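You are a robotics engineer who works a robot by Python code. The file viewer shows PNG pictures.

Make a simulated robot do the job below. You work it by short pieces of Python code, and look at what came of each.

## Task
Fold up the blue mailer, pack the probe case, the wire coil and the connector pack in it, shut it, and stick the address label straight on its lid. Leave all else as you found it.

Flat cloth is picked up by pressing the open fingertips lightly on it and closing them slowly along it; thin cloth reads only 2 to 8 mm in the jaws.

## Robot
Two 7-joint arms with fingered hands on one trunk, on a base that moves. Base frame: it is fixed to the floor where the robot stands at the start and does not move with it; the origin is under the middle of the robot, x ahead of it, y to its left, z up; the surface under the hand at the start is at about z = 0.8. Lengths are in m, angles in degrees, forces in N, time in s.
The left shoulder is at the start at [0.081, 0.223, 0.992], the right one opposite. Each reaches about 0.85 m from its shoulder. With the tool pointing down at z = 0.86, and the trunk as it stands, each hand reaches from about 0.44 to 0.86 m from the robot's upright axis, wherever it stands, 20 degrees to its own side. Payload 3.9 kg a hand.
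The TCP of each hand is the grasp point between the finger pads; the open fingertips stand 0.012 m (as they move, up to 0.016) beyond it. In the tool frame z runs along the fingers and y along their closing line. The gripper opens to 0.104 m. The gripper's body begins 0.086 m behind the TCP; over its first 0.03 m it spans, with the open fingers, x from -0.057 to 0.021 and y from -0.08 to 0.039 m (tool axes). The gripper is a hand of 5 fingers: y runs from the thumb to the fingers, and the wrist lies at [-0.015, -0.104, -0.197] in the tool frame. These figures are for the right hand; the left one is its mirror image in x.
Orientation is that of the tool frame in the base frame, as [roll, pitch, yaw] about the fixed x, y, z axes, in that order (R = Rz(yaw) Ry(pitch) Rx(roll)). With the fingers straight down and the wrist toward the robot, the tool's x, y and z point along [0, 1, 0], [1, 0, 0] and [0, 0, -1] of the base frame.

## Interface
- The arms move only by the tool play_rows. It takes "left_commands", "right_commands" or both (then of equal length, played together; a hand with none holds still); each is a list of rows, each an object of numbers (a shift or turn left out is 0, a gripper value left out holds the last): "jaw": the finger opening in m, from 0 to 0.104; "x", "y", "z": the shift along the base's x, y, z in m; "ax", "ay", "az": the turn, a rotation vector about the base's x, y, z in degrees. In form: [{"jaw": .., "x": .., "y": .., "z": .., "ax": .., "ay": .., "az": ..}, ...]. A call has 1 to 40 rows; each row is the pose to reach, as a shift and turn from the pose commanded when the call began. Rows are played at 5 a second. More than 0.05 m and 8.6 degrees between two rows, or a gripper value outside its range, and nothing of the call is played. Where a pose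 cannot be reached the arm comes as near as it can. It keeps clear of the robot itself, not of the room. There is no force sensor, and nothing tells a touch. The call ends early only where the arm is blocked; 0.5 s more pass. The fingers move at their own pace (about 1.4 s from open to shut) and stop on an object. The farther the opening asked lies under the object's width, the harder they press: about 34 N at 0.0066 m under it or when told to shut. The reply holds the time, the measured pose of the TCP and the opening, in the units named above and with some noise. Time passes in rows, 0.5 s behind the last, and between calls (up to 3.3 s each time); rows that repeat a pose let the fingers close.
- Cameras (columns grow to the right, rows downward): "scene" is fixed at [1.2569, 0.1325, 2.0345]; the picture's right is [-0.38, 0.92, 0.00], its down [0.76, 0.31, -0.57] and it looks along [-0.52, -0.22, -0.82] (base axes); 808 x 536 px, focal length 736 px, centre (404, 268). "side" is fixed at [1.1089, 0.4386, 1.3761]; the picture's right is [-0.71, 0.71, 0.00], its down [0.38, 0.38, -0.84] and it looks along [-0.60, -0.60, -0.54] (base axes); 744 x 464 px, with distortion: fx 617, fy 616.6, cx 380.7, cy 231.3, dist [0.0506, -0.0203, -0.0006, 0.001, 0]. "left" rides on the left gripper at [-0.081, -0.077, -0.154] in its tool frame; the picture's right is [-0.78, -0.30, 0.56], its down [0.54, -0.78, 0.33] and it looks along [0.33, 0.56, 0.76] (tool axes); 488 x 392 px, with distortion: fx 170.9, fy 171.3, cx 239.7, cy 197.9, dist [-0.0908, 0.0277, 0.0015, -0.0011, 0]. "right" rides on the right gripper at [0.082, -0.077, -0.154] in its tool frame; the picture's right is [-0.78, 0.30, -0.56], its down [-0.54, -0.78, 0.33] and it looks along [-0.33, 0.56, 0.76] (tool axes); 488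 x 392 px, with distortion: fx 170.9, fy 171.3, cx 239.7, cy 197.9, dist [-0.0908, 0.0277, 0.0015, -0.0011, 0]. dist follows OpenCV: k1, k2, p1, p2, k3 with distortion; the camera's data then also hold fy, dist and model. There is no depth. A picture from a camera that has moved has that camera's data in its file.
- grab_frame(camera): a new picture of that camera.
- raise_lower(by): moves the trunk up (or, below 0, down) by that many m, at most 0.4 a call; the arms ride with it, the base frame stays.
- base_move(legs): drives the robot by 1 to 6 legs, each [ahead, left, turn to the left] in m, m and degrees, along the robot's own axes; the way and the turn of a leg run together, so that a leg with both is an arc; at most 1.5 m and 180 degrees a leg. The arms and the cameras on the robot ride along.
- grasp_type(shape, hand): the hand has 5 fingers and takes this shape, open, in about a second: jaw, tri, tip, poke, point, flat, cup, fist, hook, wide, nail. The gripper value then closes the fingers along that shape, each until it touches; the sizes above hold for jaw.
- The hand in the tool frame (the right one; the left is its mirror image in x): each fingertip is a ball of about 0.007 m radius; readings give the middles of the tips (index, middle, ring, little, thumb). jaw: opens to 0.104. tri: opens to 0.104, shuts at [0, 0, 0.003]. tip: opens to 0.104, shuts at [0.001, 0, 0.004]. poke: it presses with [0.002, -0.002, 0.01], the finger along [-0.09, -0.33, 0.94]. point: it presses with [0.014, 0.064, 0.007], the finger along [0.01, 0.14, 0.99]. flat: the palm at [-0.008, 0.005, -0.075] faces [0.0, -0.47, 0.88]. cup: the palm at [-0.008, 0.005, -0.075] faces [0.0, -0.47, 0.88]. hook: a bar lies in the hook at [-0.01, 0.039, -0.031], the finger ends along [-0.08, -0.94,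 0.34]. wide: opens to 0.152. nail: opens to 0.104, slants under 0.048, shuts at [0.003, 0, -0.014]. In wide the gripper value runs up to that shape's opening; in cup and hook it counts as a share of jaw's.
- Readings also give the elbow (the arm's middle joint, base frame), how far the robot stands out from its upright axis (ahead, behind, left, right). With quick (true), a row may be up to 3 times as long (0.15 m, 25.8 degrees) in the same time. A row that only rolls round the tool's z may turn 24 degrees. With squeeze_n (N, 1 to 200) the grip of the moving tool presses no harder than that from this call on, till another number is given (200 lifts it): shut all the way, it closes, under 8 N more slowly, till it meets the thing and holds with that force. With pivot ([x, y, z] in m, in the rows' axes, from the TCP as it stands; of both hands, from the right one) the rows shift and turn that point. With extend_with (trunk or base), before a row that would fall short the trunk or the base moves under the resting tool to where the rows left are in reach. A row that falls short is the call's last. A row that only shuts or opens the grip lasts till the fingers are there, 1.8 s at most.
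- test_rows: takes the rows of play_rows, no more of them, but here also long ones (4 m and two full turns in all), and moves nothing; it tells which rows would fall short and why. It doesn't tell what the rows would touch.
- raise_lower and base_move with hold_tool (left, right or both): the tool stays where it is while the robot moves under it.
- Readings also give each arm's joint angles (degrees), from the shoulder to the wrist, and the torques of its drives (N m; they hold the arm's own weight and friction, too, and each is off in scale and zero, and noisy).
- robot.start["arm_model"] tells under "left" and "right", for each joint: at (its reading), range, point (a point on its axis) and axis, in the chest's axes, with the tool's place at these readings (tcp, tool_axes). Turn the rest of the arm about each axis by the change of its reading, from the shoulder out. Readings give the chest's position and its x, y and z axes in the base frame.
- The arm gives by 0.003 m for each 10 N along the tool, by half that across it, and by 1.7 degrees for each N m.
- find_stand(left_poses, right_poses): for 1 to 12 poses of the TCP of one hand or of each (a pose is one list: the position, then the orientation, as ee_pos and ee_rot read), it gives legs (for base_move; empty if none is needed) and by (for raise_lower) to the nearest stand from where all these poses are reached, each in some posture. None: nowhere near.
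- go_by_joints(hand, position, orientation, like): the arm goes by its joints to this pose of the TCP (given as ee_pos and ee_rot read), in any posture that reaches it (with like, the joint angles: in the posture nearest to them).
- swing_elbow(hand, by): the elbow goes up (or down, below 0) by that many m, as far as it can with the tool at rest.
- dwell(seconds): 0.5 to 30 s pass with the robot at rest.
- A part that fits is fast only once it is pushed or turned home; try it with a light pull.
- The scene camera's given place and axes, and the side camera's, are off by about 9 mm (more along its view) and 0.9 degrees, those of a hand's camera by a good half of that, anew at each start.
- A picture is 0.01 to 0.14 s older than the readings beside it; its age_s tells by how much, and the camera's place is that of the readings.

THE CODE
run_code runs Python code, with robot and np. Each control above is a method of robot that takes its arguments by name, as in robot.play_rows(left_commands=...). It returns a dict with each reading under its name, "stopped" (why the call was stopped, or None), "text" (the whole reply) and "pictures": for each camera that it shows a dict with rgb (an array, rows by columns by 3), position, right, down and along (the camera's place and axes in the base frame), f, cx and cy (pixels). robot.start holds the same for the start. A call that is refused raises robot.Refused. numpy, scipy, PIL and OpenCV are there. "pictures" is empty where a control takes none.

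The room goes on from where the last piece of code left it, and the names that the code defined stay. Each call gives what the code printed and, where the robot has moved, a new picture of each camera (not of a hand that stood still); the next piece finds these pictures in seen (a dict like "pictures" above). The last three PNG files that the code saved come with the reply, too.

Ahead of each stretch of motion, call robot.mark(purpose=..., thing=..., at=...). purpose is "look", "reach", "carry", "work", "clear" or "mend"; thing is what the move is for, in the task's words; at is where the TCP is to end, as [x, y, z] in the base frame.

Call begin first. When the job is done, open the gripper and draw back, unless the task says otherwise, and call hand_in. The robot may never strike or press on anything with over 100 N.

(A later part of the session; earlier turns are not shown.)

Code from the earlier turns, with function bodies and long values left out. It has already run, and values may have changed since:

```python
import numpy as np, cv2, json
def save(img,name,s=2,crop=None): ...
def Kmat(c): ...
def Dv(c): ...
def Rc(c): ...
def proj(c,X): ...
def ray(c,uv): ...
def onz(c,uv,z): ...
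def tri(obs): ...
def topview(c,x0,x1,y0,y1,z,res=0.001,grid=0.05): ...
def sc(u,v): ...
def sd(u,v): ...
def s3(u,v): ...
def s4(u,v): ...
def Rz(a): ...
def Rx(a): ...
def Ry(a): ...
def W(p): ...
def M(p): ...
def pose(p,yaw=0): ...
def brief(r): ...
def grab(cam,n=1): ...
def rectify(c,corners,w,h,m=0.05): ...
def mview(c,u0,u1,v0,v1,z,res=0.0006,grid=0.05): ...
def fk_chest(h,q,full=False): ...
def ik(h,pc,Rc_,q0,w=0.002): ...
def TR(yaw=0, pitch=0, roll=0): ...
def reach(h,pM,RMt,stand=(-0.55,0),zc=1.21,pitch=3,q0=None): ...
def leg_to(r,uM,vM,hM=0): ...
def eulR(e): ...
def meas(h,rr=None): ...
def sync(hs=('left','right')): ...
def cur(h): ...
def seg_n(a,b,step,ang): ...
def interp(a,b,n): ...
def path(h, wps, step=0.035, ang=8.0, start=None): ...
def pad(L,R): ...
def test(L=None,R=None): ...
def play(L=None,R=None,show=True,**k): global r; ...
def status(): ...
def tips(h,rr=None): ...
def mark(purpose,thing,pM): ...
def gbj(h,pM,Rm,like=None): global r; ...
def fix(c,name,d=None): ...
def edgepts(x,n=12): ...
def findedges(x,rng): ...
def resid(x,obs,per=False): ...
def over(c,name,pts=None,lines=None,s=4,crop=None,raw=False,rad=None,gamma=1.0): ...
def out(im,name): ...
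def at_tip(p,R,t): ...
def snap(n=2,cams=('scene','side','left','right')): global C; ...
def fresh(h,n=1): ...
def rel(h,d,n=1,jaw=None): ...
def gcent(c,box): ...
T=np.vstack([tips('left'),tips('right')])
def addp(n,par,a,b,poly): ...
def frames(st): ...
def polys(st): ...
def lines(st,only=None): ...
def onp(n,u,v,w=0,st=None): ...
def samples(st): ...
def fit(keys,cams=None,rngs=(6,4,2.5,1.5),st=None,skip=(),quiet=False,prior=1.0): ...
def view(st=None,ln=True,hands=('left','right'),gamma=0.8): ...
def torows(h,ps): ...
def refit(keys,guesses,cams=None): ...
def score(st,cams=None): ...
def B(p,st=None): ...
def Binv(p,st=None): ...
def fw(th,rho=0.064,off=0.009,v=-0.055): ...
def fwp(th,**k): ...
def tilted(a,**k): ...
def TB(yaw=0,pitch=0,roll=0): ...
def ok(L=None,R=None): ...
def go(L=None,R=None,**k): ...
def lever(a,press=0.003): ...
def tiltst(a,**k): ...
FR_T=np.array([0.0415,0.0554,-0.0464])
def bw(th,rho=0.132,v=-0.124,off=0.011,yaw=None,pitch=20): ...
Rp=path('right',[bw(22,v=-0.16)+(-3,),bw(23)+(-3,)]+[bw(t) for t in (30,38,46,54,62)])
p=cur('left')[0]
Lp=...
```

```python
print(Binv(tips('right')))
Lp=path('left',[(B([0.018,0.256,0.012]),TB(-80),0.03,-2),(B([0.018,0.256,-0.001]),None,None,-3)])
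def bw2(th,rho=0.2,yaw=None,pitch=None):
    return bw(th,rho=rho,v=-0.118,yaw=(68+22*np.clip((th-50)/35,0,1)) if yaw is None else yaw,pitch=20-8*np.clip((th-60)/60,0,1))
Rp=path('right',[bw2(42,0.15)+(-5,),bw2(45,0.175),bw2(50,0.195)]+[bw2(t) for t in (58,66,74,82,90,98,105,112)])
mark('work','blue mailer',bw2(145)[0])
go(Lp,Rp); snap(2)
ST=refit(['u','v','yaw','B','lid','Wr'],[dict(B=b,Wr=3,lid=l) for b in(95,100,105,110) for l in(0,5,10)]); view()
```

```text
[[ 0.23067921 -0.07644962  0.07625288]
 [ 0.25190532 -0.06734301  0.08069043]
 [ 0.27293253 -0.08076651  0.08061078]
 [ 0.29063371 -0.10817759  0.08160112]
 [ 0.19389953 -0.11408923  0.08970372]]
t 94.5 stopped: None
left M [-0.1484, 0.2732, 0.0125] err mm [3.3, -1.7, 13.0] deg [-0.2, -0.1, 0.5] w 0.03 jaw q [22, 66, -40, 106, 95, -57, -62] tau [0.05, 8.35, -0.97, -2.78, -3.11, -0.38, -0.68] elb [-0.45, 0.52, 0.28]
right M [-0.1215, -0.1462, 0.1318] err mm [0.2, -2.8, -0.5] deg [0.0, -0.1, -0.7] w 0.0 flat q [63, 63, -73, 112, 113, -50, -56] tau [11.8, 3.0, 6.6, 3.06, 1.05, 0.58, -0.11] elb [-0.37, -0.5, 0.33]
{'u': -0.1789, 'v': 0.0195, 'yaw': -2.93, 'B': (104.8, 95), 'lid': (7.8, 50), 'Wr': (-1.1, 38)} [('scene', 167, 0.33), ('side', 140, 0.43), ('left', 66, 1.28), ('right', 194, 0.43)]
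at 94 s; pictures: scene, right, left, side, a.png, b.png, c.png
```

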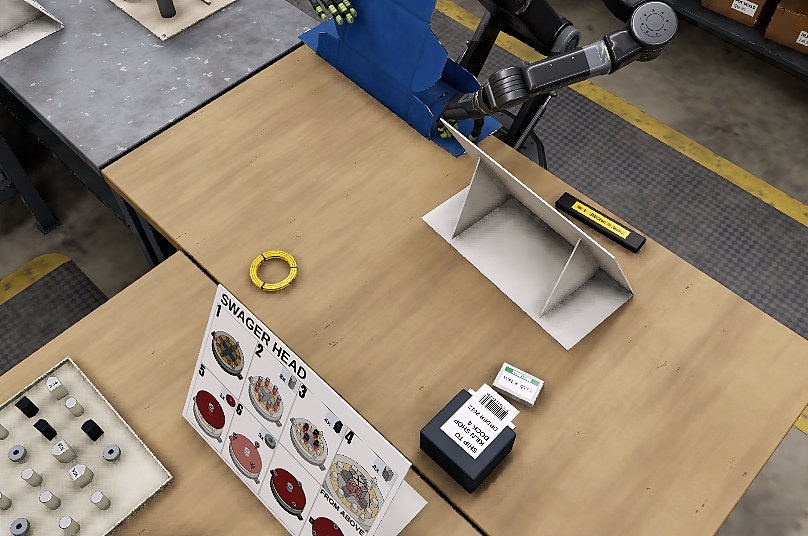

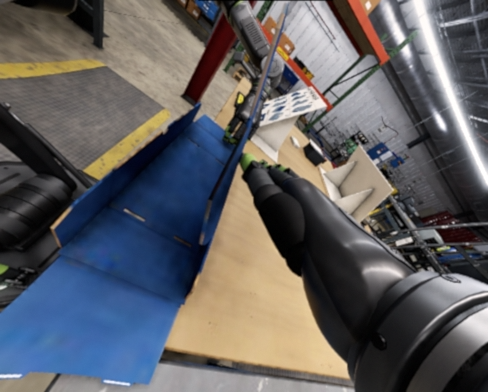

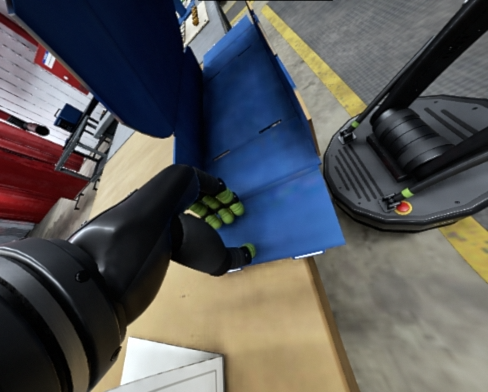

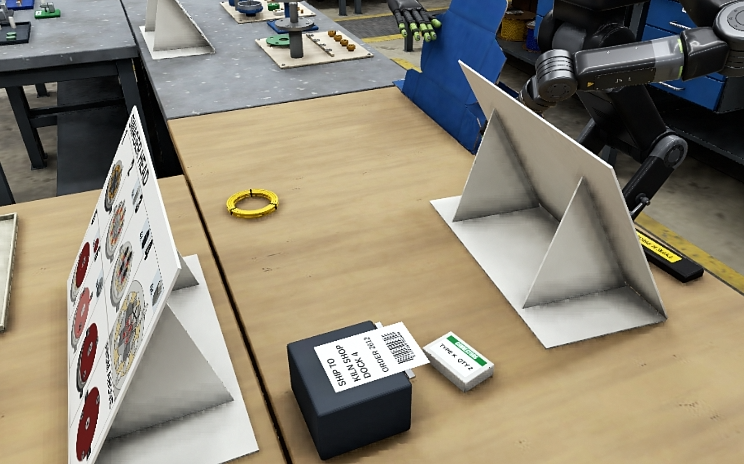

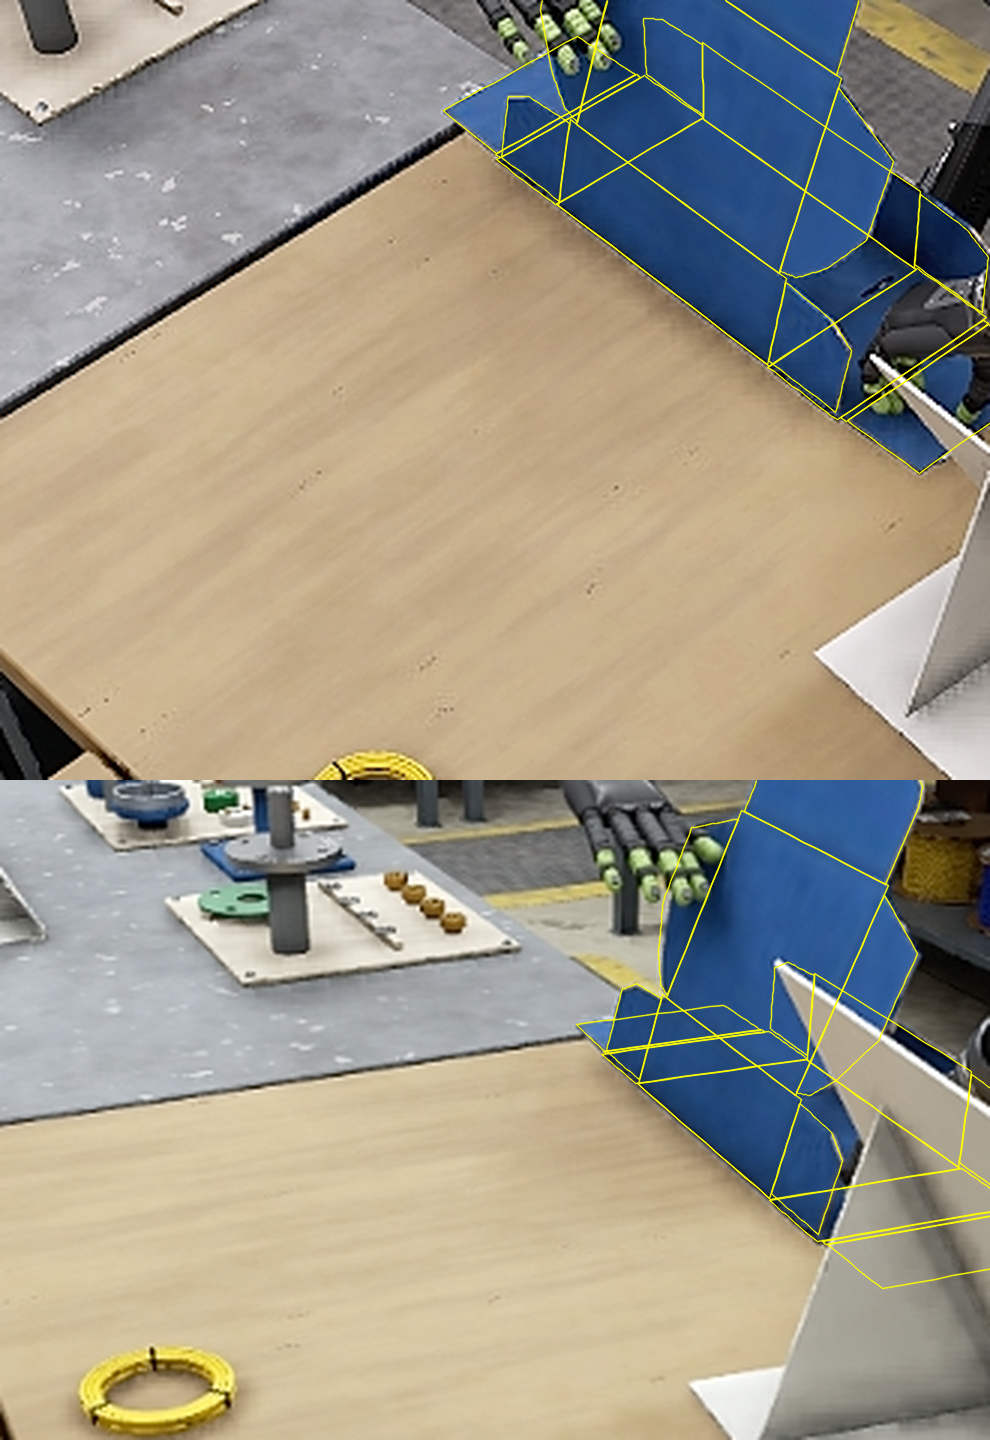

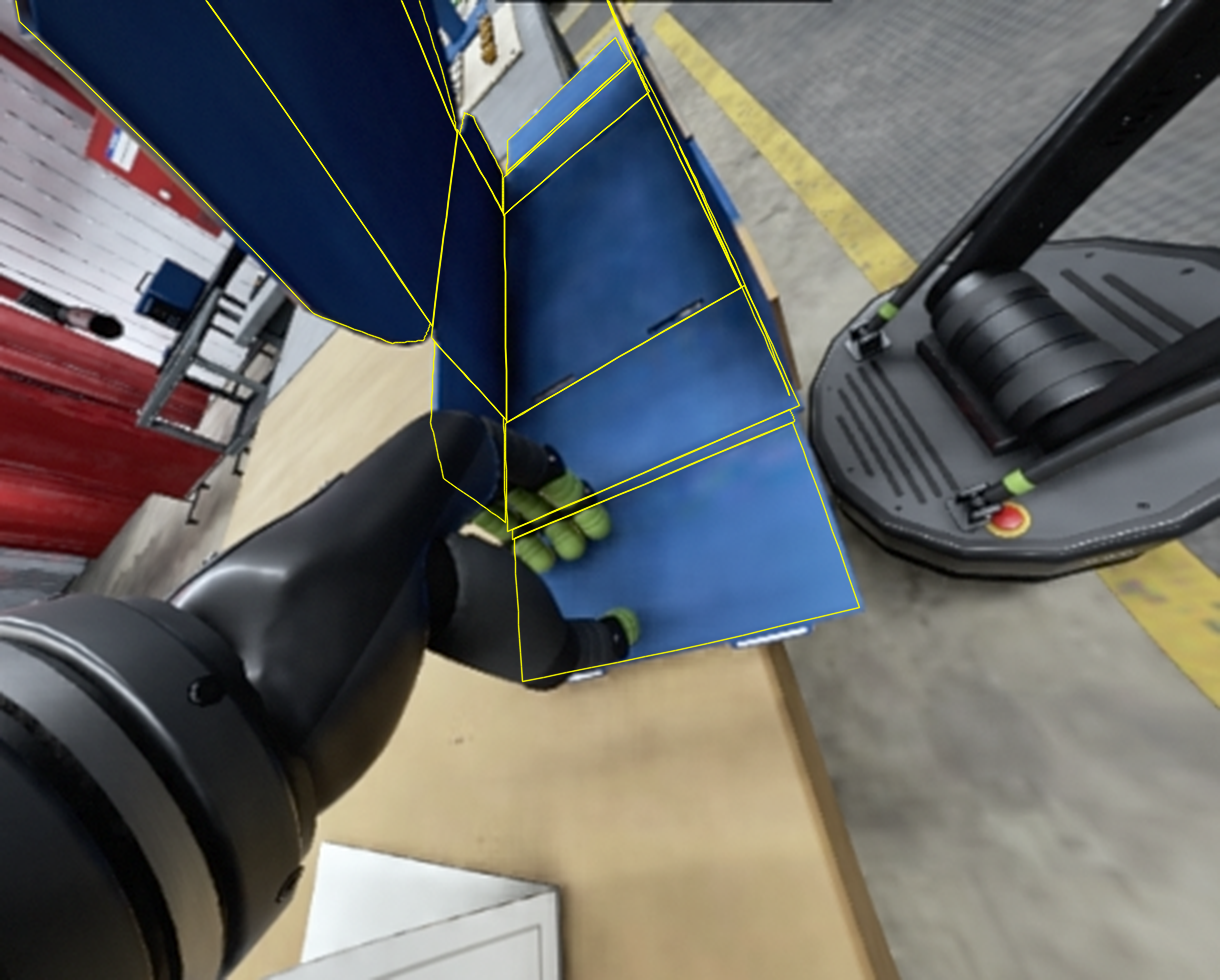

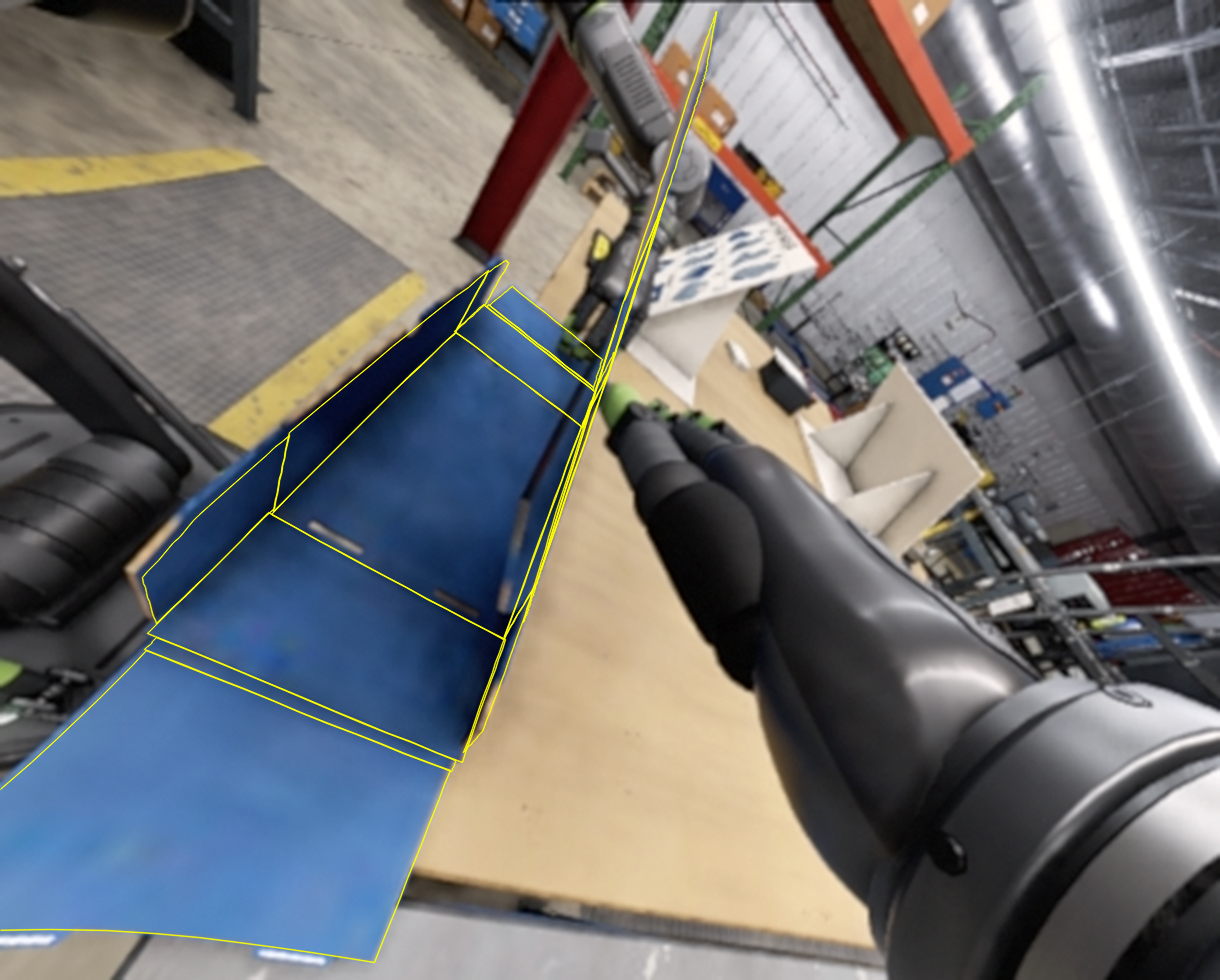

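```python
go(None,path('right',[bw2(t) for t in (116,123,130,137,143)])); snap(2)
ST=refit(['u','v','yaw','B','lid','Wr','ry','z'],[dict(B=b,Wr=5,lid=l) for b in(130,135,140) for l in(5,10)]); view()
```

```text
t 96.2 stopped: None
left M [-0.1489, 0.2739, 0.012] err mm [2.8, -1.0, 12.5] deg [0.2, 0.1, 0.7] w 0.03 jaw q [22, 66, -41, 106, 95, -57, -62] tau [1.17, 8.14, -0.72, -2.69, -3.12, 0.01, -0.78] elb [-0.45, 0.52, 0.28]
right M [-0.2158, -0.1419, 0.0745] err mm [1.4, -0.7, 1.8] deg [0.6, -0.1, -1.0] w 0.0 flat q [52, 71, -80, 127, 99, -35, -52] tau [8.01, 4.03, 5.28, 4.21, 0.83, 0.23, -0.13] elb [-0.42, -0.52, 0.34]
{'u': -0.1796, 'v': 0.0208, 'yaw': -3.17, 'B': (135.5, 106), 'lid': (9.8, 32), 'Wr': (4.4, 13), 'ry': 0.85, 'z': 0.0013} [('scene', 152, 0.18), ('side', 138, 0.21), ('left', 131, 0.38), ('right', 115, 1.11)]
at 96 s; pictures: scene, right, side, a.png, b.png, c.png
```

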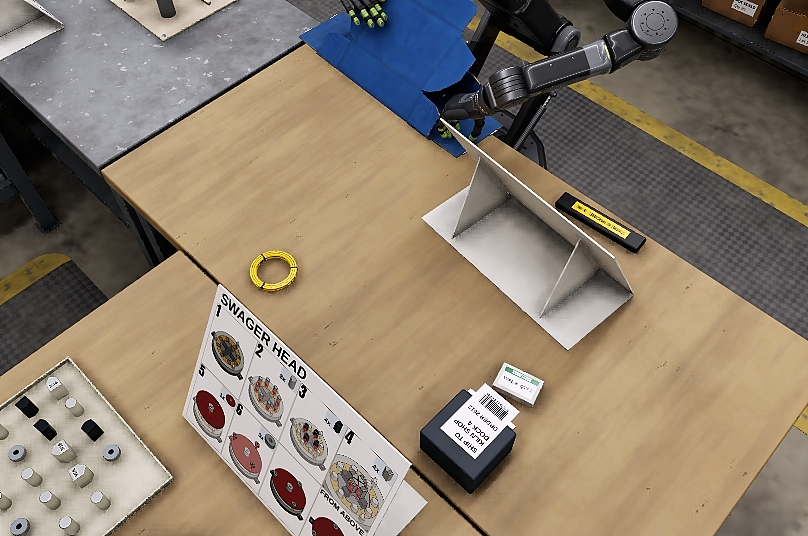

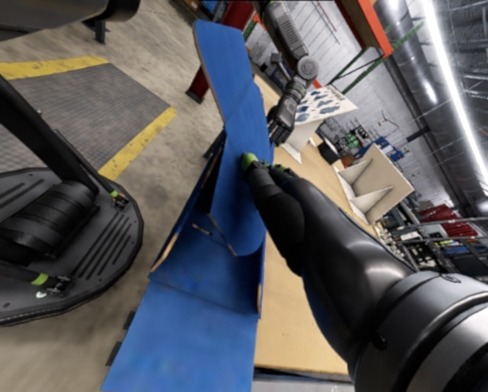

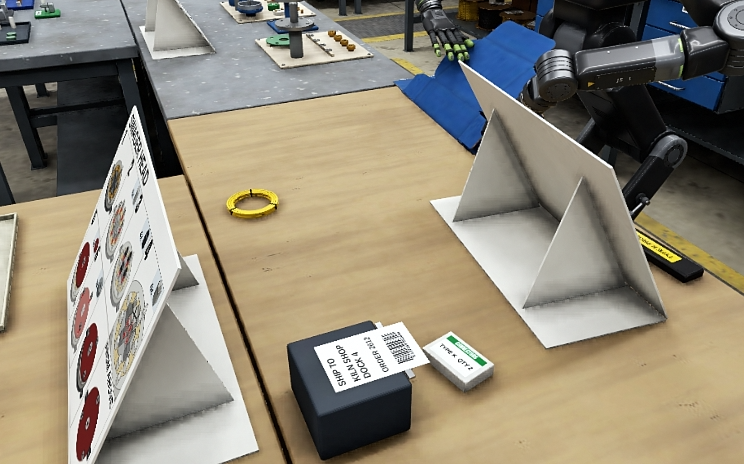

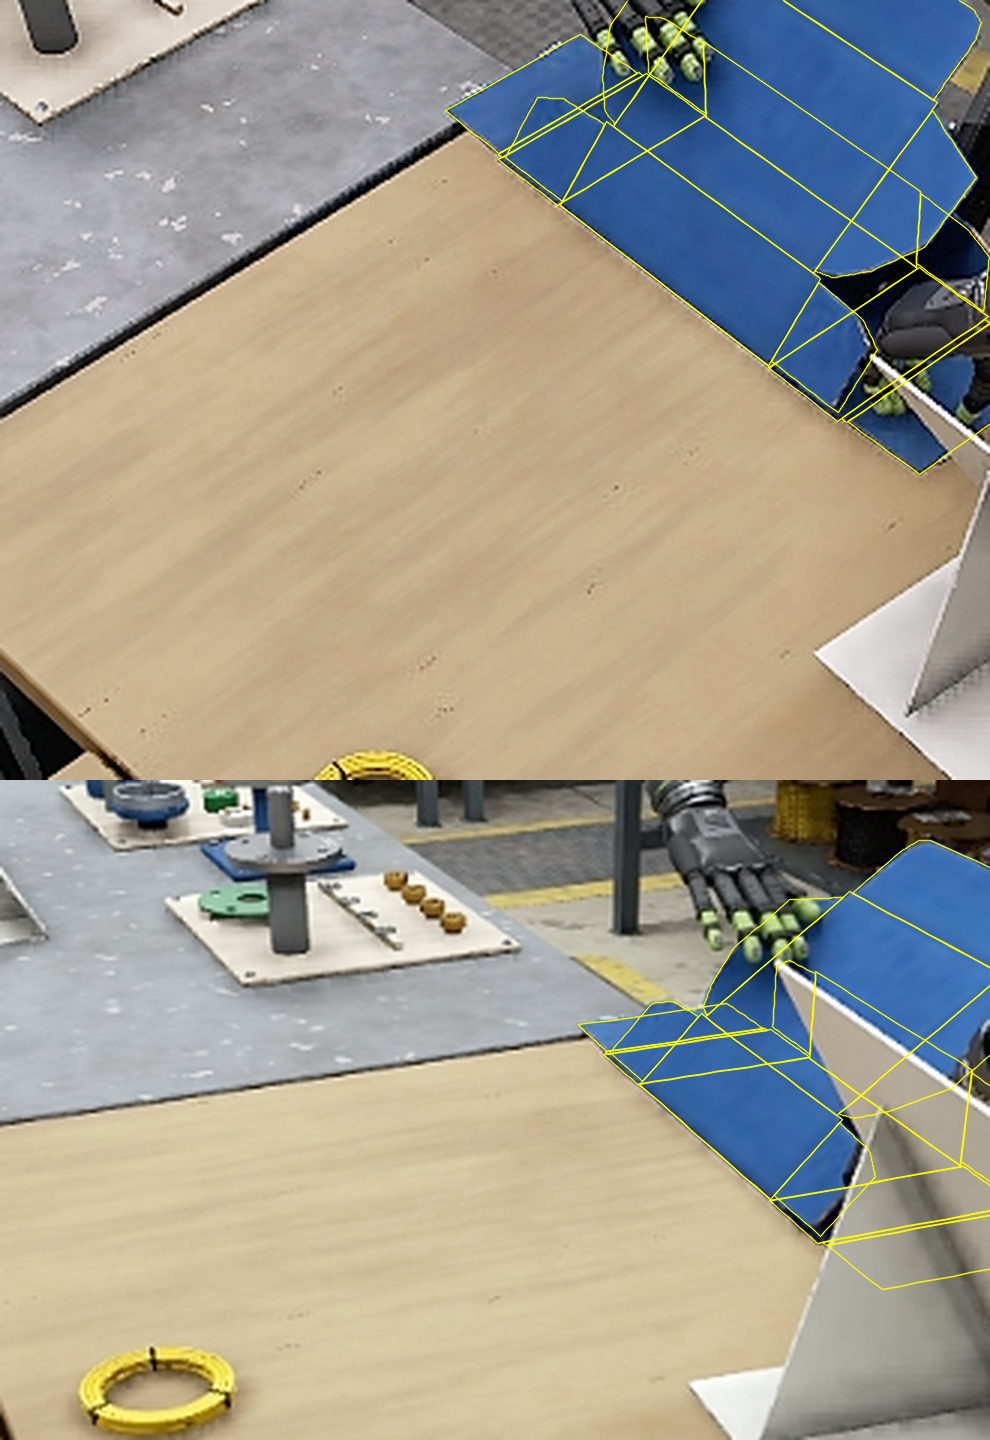

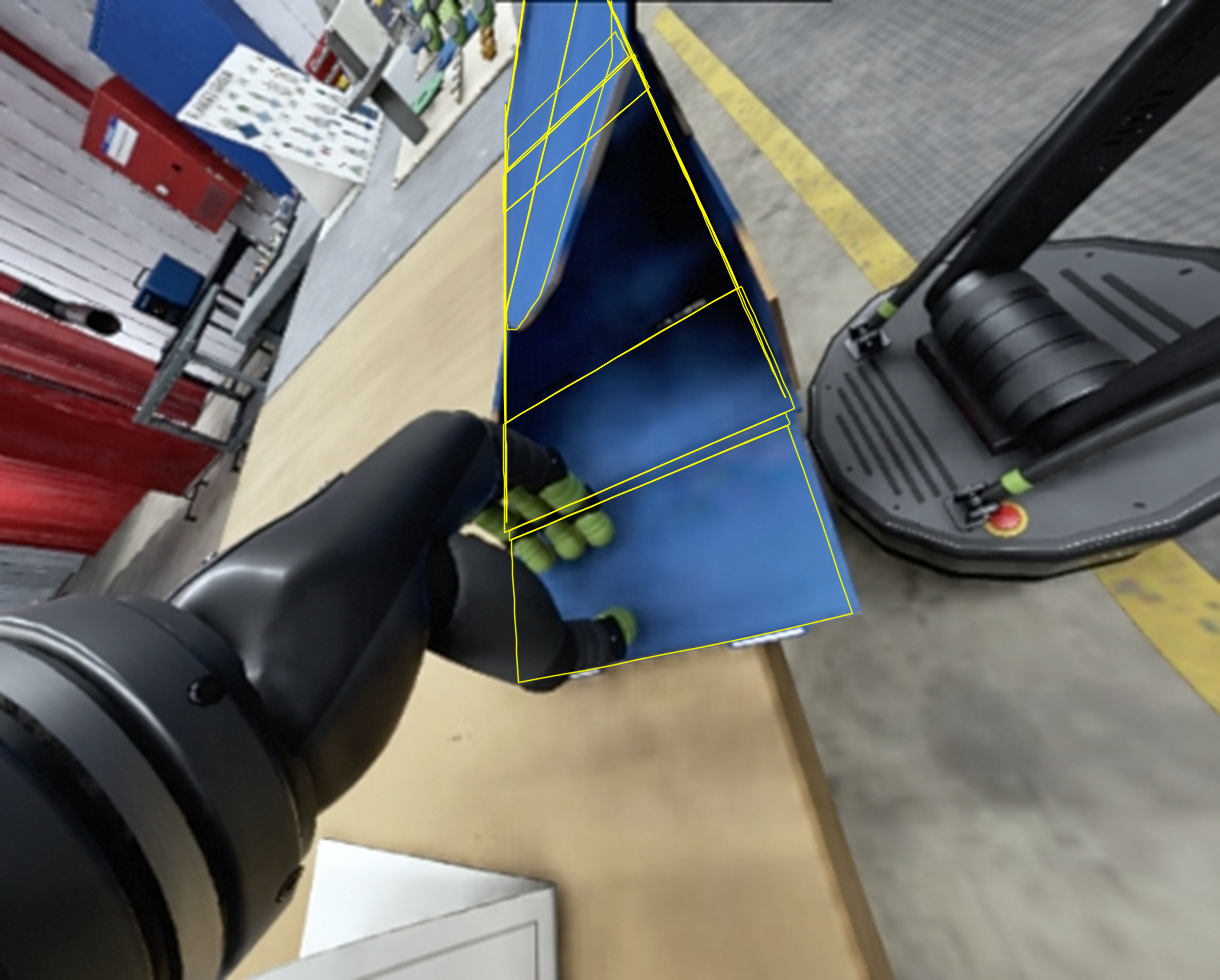

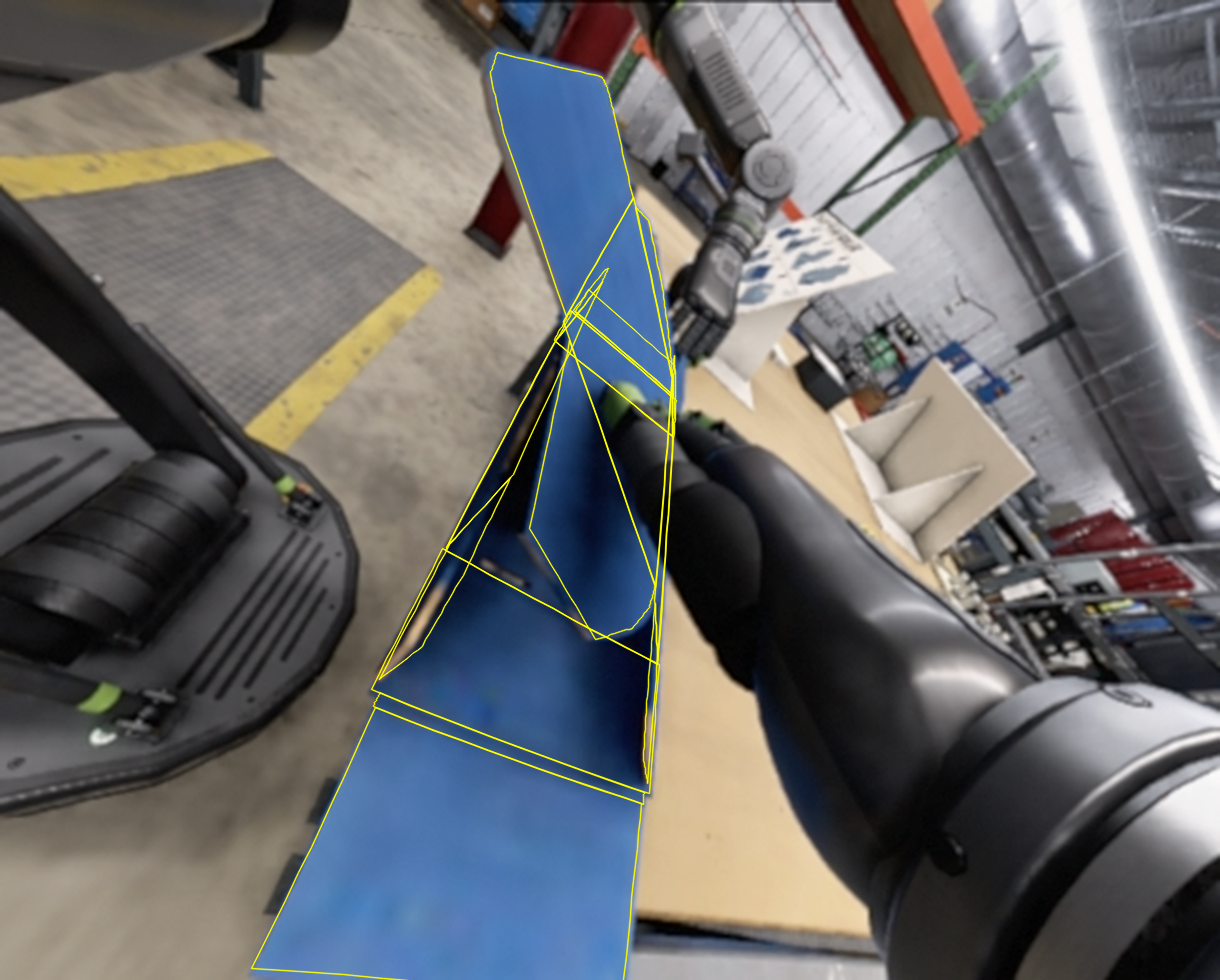

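```python
ST.update(ry=0,z=0.0005)
go(None,path('right',[bw2(t) for t in (146,149)]),show=False); snap(1)
print(fit(['B','lid'],st={**ST,'B':141})['B'])
go(rel('left',[0,0,0.005],9),path('right',[bw2(t,rho=0.2-0.03*(149-t)/75,yaw=90) for t in (138,126,114,102,92,83,74)])); snap(2)
ST=refit(['u','v','yaw','B','lid','Wr','F','EBl'],[dict(B=b,Wr=5,lid=l) for b in(80,85,90,95) for l in(0,4)]); view()
```

```text
{'B': (134.2, 110), 'lid': (19.9, 36)} [('scene', 154, 0.23), ('side', 134, 0.26), ('left', 146, 0.51), ('right', 106, 0.88)]
134.24630360549176
t 100.3 stopped: None
left M [-0.1508, 0.2753, 0.0116] err mm [0.9, 0.4, 7.1] deg [-0.1, 0.2, 0.4] w 0.032 jaw q [22, 66, -40, 106, 95, -57, -63] tau [3.02, 7.19, 2.49, 0.4, -0.99, 0.11, -0.51] elb [-0.45, 0.52, 0.28]
right M [-0.0072, -0.1443, 0.0996] err mm [0.8, 0.9, 0.1] deg [0.1, -0.0, -0.7] w 0.0 flat q [62, 47, -69, 82, 122, -58, -73] tau [16.39, 2.22, 7.29, 3.3, 1.26, 0.44, -0.03] elb [-0.31, -0.45, 0.3]
{'u': -0.1797, 'v': 0.0196, 'yaw': -3.15, 'B': (101.3, 98), 'lid': (2.8, 9), 'Wr': (5.9, 30), 'F': (87.9, 38), 'EBl': (-1.3, 37)} [('scene', 160, 0.21), ('side', 152, 0.28), ('left', 78, 0.59), ('right', 156, 0.21)]
at 100 s; pictures: scene, right, side, a.png, b.png, c.png
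```

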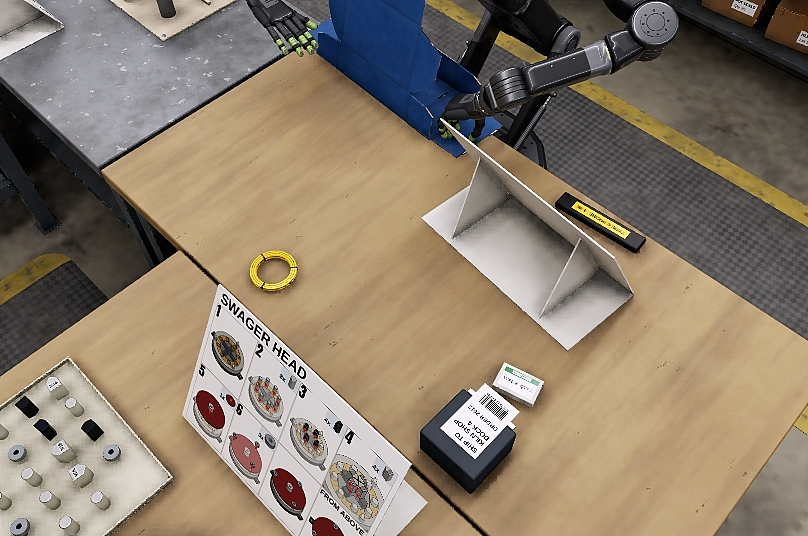

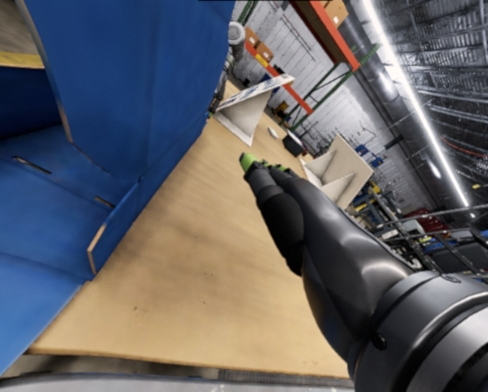

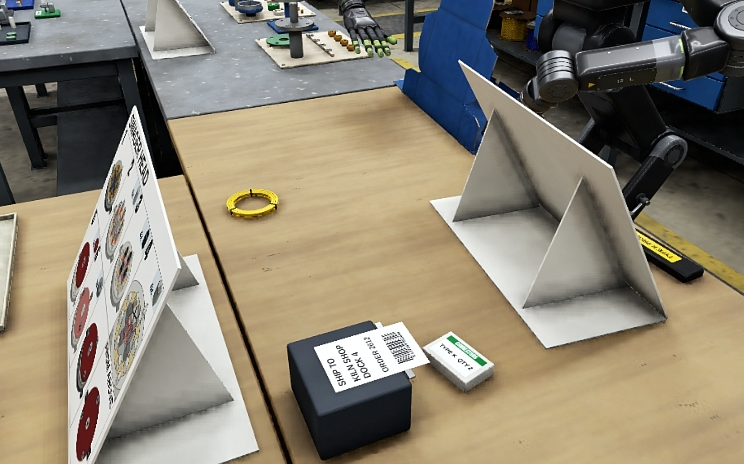

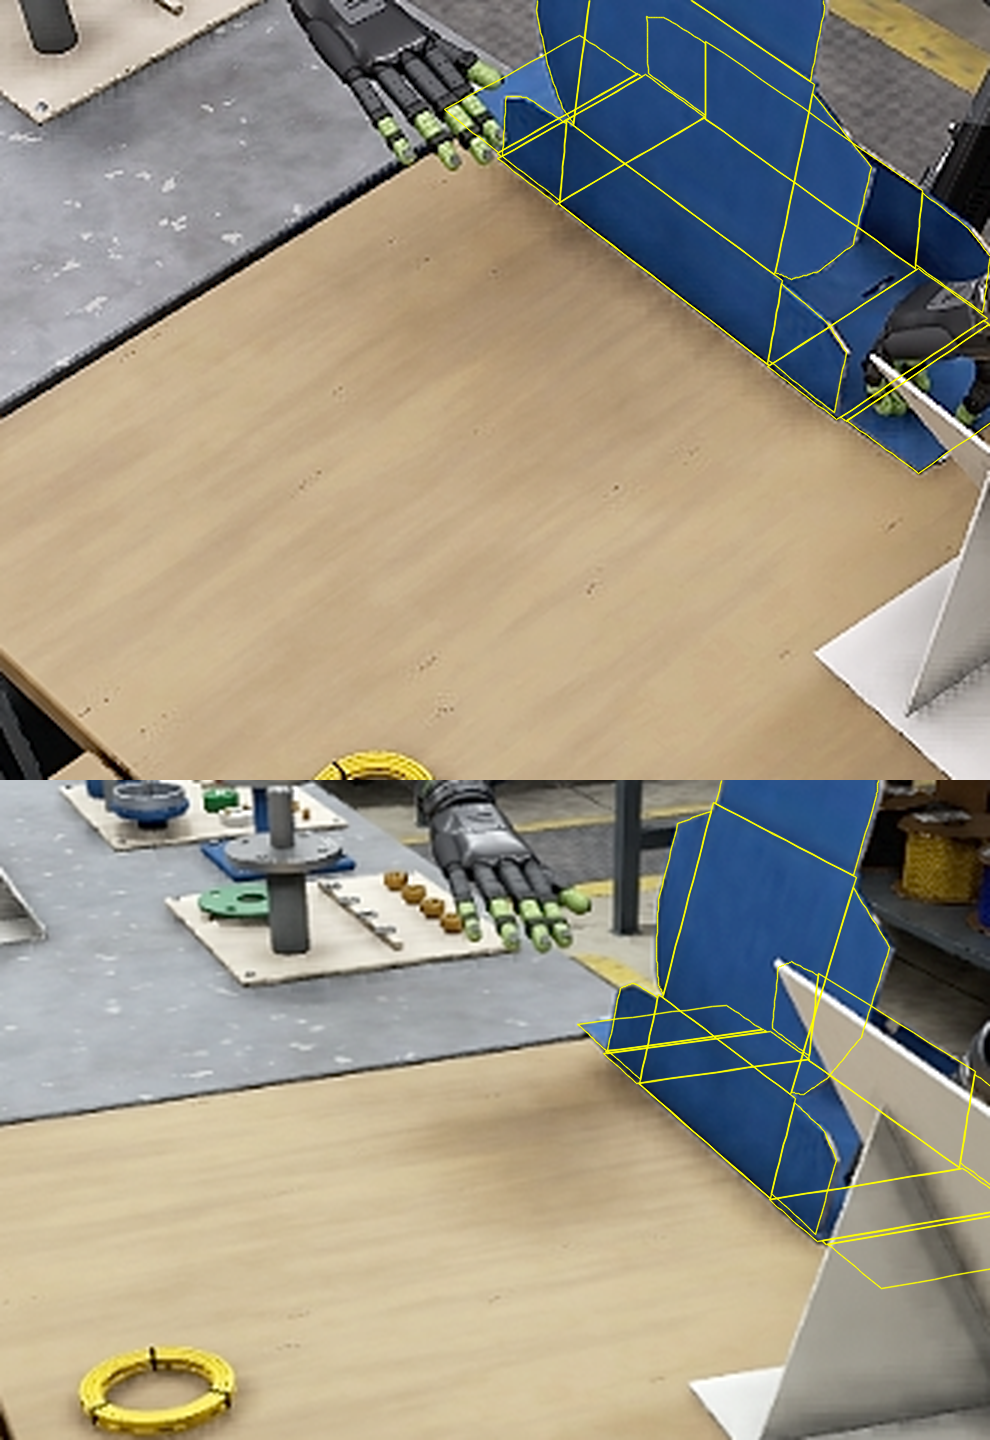

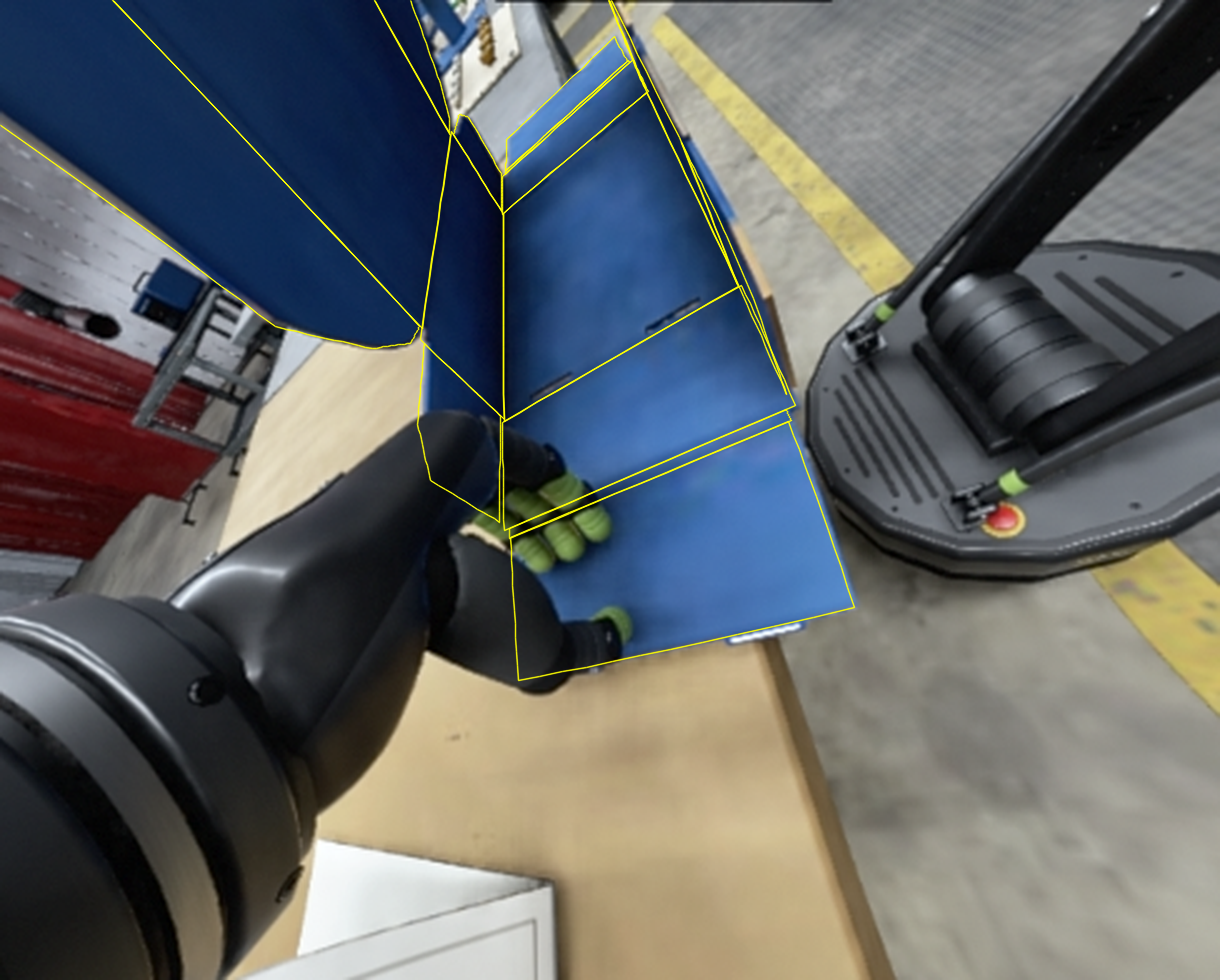

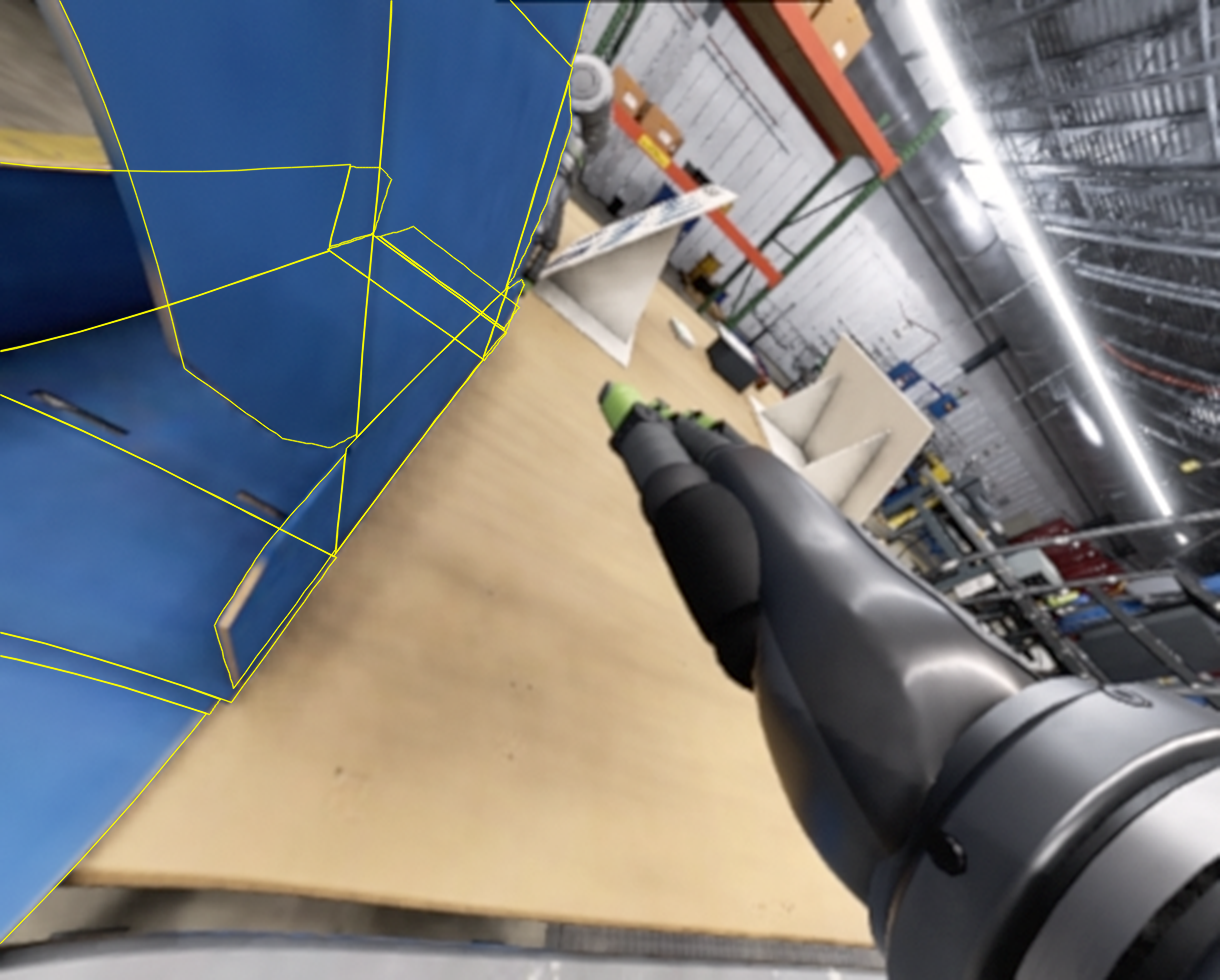

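```python
PT_R=np.array([0.014,0.063,0.0])
mark('reach','blue mailer',at_tip(B([0.0,-0.165,0.18]),TB(35,20),PT_R))
p=cur('right')[0]
Rp=path('right',[(p+[-0.02,-0.15,0.0],TB(80,12)),(p+[-0.15,-0.16,0.03],TB(55,15))])
go(None,Rp,show=False)
r=robot.grasp_type(shape='point',hand='right'); print(r['right_fingertips'])
Rp=path('right',[(at_tip(B([0.0,-0.165,0.185]),TB(35,20),PT_R),TB(35,20))])
go(None,Rp); print(r['right_fingertips']); snap(2)
ST=fit(['u','v','yaw','B','lid','Wr','F']); T=tips('right')
out(over(C['left'],'left',T,s=3,gamma=0.7,rad=0.007),'a.png'); out(over(C['right'],'right',T,lines=lines(ST),s=3,gamma=0.6,rad=0.007),'b.png')
```

```text
[[0.0134, 0.0597, 0.0019], [-0.0096, -0.0082, -0.052], [-0.0257, -0.0115, -0.0588], [-0.036, -0.01, -0.0613], [0.0192, 0.0337, -0.0267]]
right hand would fall short: row 4, 5 (row 4: joint 4 at its end (1 is at the shoulder); short by 0.01 m and 1.0 degrees; the last pose is in reach with the trunk moved by -0.3 m; with extend_with the robot looks for a place from which the rows are in reach) []
Traceback (most recent call last):
  File "code52", line 9, in <module>
    go(None,Rp); print(r['right_fingertips']); snap(2)
    ~~^^^^^^^^^
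  File "code43", line 11, in go
    if not ok(L,R): raise RuntimeError('not in reach')
                    ^^^^^^^^^^^^^^^^^^^^^^^^^^^^^^^^^^
RuntimeError: not in reach
at 104 s; pictures: scene, right, side
```

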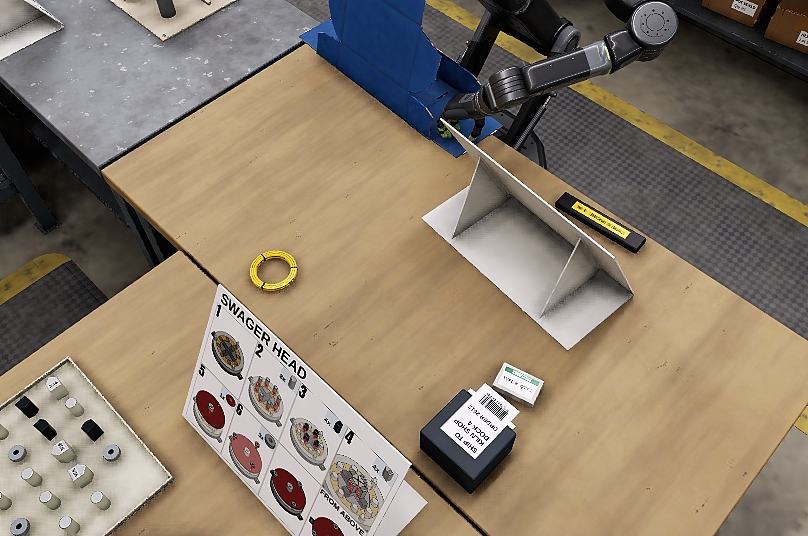

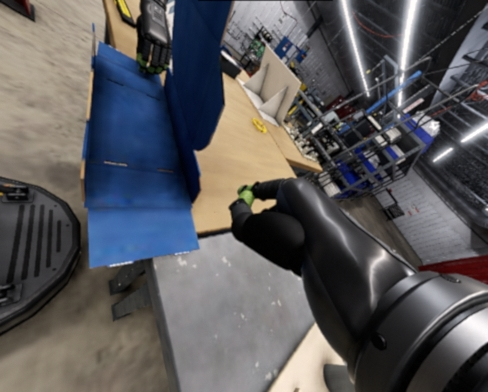

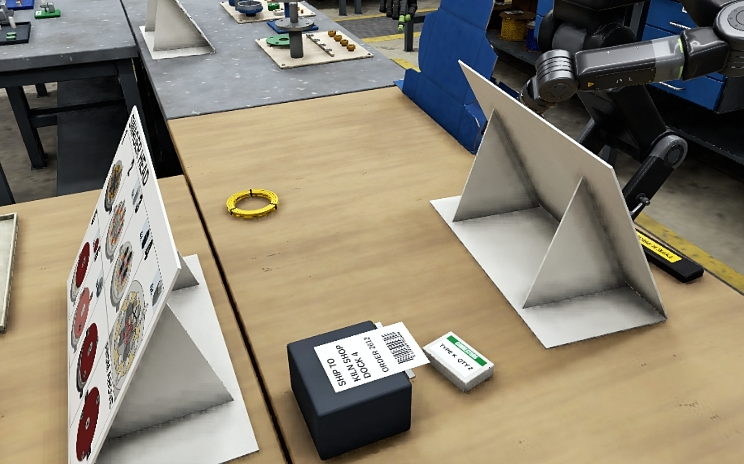

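```python
snap(2); ST=fit(['u','v','yaw','B','lid','Wr','F'])
PT_R=np.array([0.0134,0.0597,0.0019])
Rq=TB(62,15)
def pb(th,rho=0.185,v=-0.160):
    t=np.radians(th); return (at_tip(B([0.0815+rho*np.cos(t)-0.009*np.sin(t),v,rho*np.sin(t)+0.009*np.cos(t)]),Rq,PT_R),Rq)
mark('work','blue mailer',pb(72)[0])
Rp=path('right',[pb(113,v=-0.2),pb(112),pb(102),pb(92),pb(82),pb(72)])
go(None,Rp); print(r['right_fingertips']); snap(1)
st=refit(['u','v','yaw','B','lid','Wr'],[dict(B=b,Wr=-5,lid=l) for b in(75,80,85) for l in(0,-4)])
go(None,path('right',[pb(85),pb(98),pb(106)])); snap(2)
ST=refit(['u','v','yaw','B','lid','Wr','F'],[dict(B=b,Wr=3,lid=l) for b in(85,90,95) for l in(0,)]); view()
```

```text
{'u': -0.1799, 'v': 0.0199, 'yaw': -3.08, 'B': (101.0, 65), 'lid': (3.5, 6), 'Wr': (5.2, 46), 'F': (88.4, 62)} [('scene', 172, 0.25), ('side', 155, 0.33), ('left', 77, 0.67), ('right', 191, 0.56)]
t 106.7 stopped: None
left M [-0.1502, 0.2728, 0.0114] err mm [1.5, -2.1, 6.9] deg [-0.4, 0.0, -0.0] w 0.029 jaw q [22, 66, -40, 107, 96, -57, -63] tau [3.65, 7.84, 1.59, 1.02, -0.65, -0.18, -0.22] elb [-0.45, 0.52, 0.28]
right M [-0.0776, -0.2029, 0.1688] err mm [-0.4, 0.7, 3.2] deg [-0.2, 0.0, -0.4] w 0.0 point q [59, 74, -66, 118, 98, -37, -26] tau [9.3, 4.54, 7.97, 2.03, 0.78, 0.93, -0.14] elb [-0.43, -0.53, 0.35]
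[[0.0133, 0.0616, -0.0007], [-0.0096, -0.0064, -0.0581], [-0.0248, -0.0106, -0.0627], [-0.0369, -0.0104, -0.0669], [0.0177, 0.0312, -0.0268]]
{'u': -0.1805, 'v': 0.0201, 'yaw': -3.1, 'B': (70.8, 0), 'lid': (1.1, 8), 'Wr': (2.7, 43)} [('scene', 106, 0.45), ('side', 101, 0.42), ('left', 89, 0.56), ('right', 189, 0.45)]
t 109.1 stopped: None
left M [-0.1509, 0.2725, 0.0108] err mm [0.7, -2.4, 6.3] deg [-0.3, 0.2, -0.1] w 0.0288 jaw q [22, 66, -40, 107, 95, -58, -62] tau [3.13, 8.05, 2.88, -0.35, -1.28, 0.08, -0.56] elb [-0.45, 0.52, 0.28]
right M [-0.1845, -0.1967, 0.1621] err mm [0.7, 1.1, -0.1] deg [0.0, -0.1, -0.6] w 0.0 point q [52, 90, -69, 138, 88, -26, -18] tau [5.28, 4.82, 5.87, 2.59, 0.56, 1.05, -0.1] elb [-0.5, -0.55, 0.4]
{'u': -0.1799, 'v': 0.0203, 'yaw': -3.2, 'B': (84.0, 44), 'lid': (-0.1, 7), 'Wr': (2.0, 39), 'F': (88.4, 67)} [('scene', 142, 0.27), ('side', 172, 0.29), ('left', 91, 0.59), ('right', 173, 0.65)]
at 109 s; pictures: scene, right, side, a.png, b.png, c.png
```

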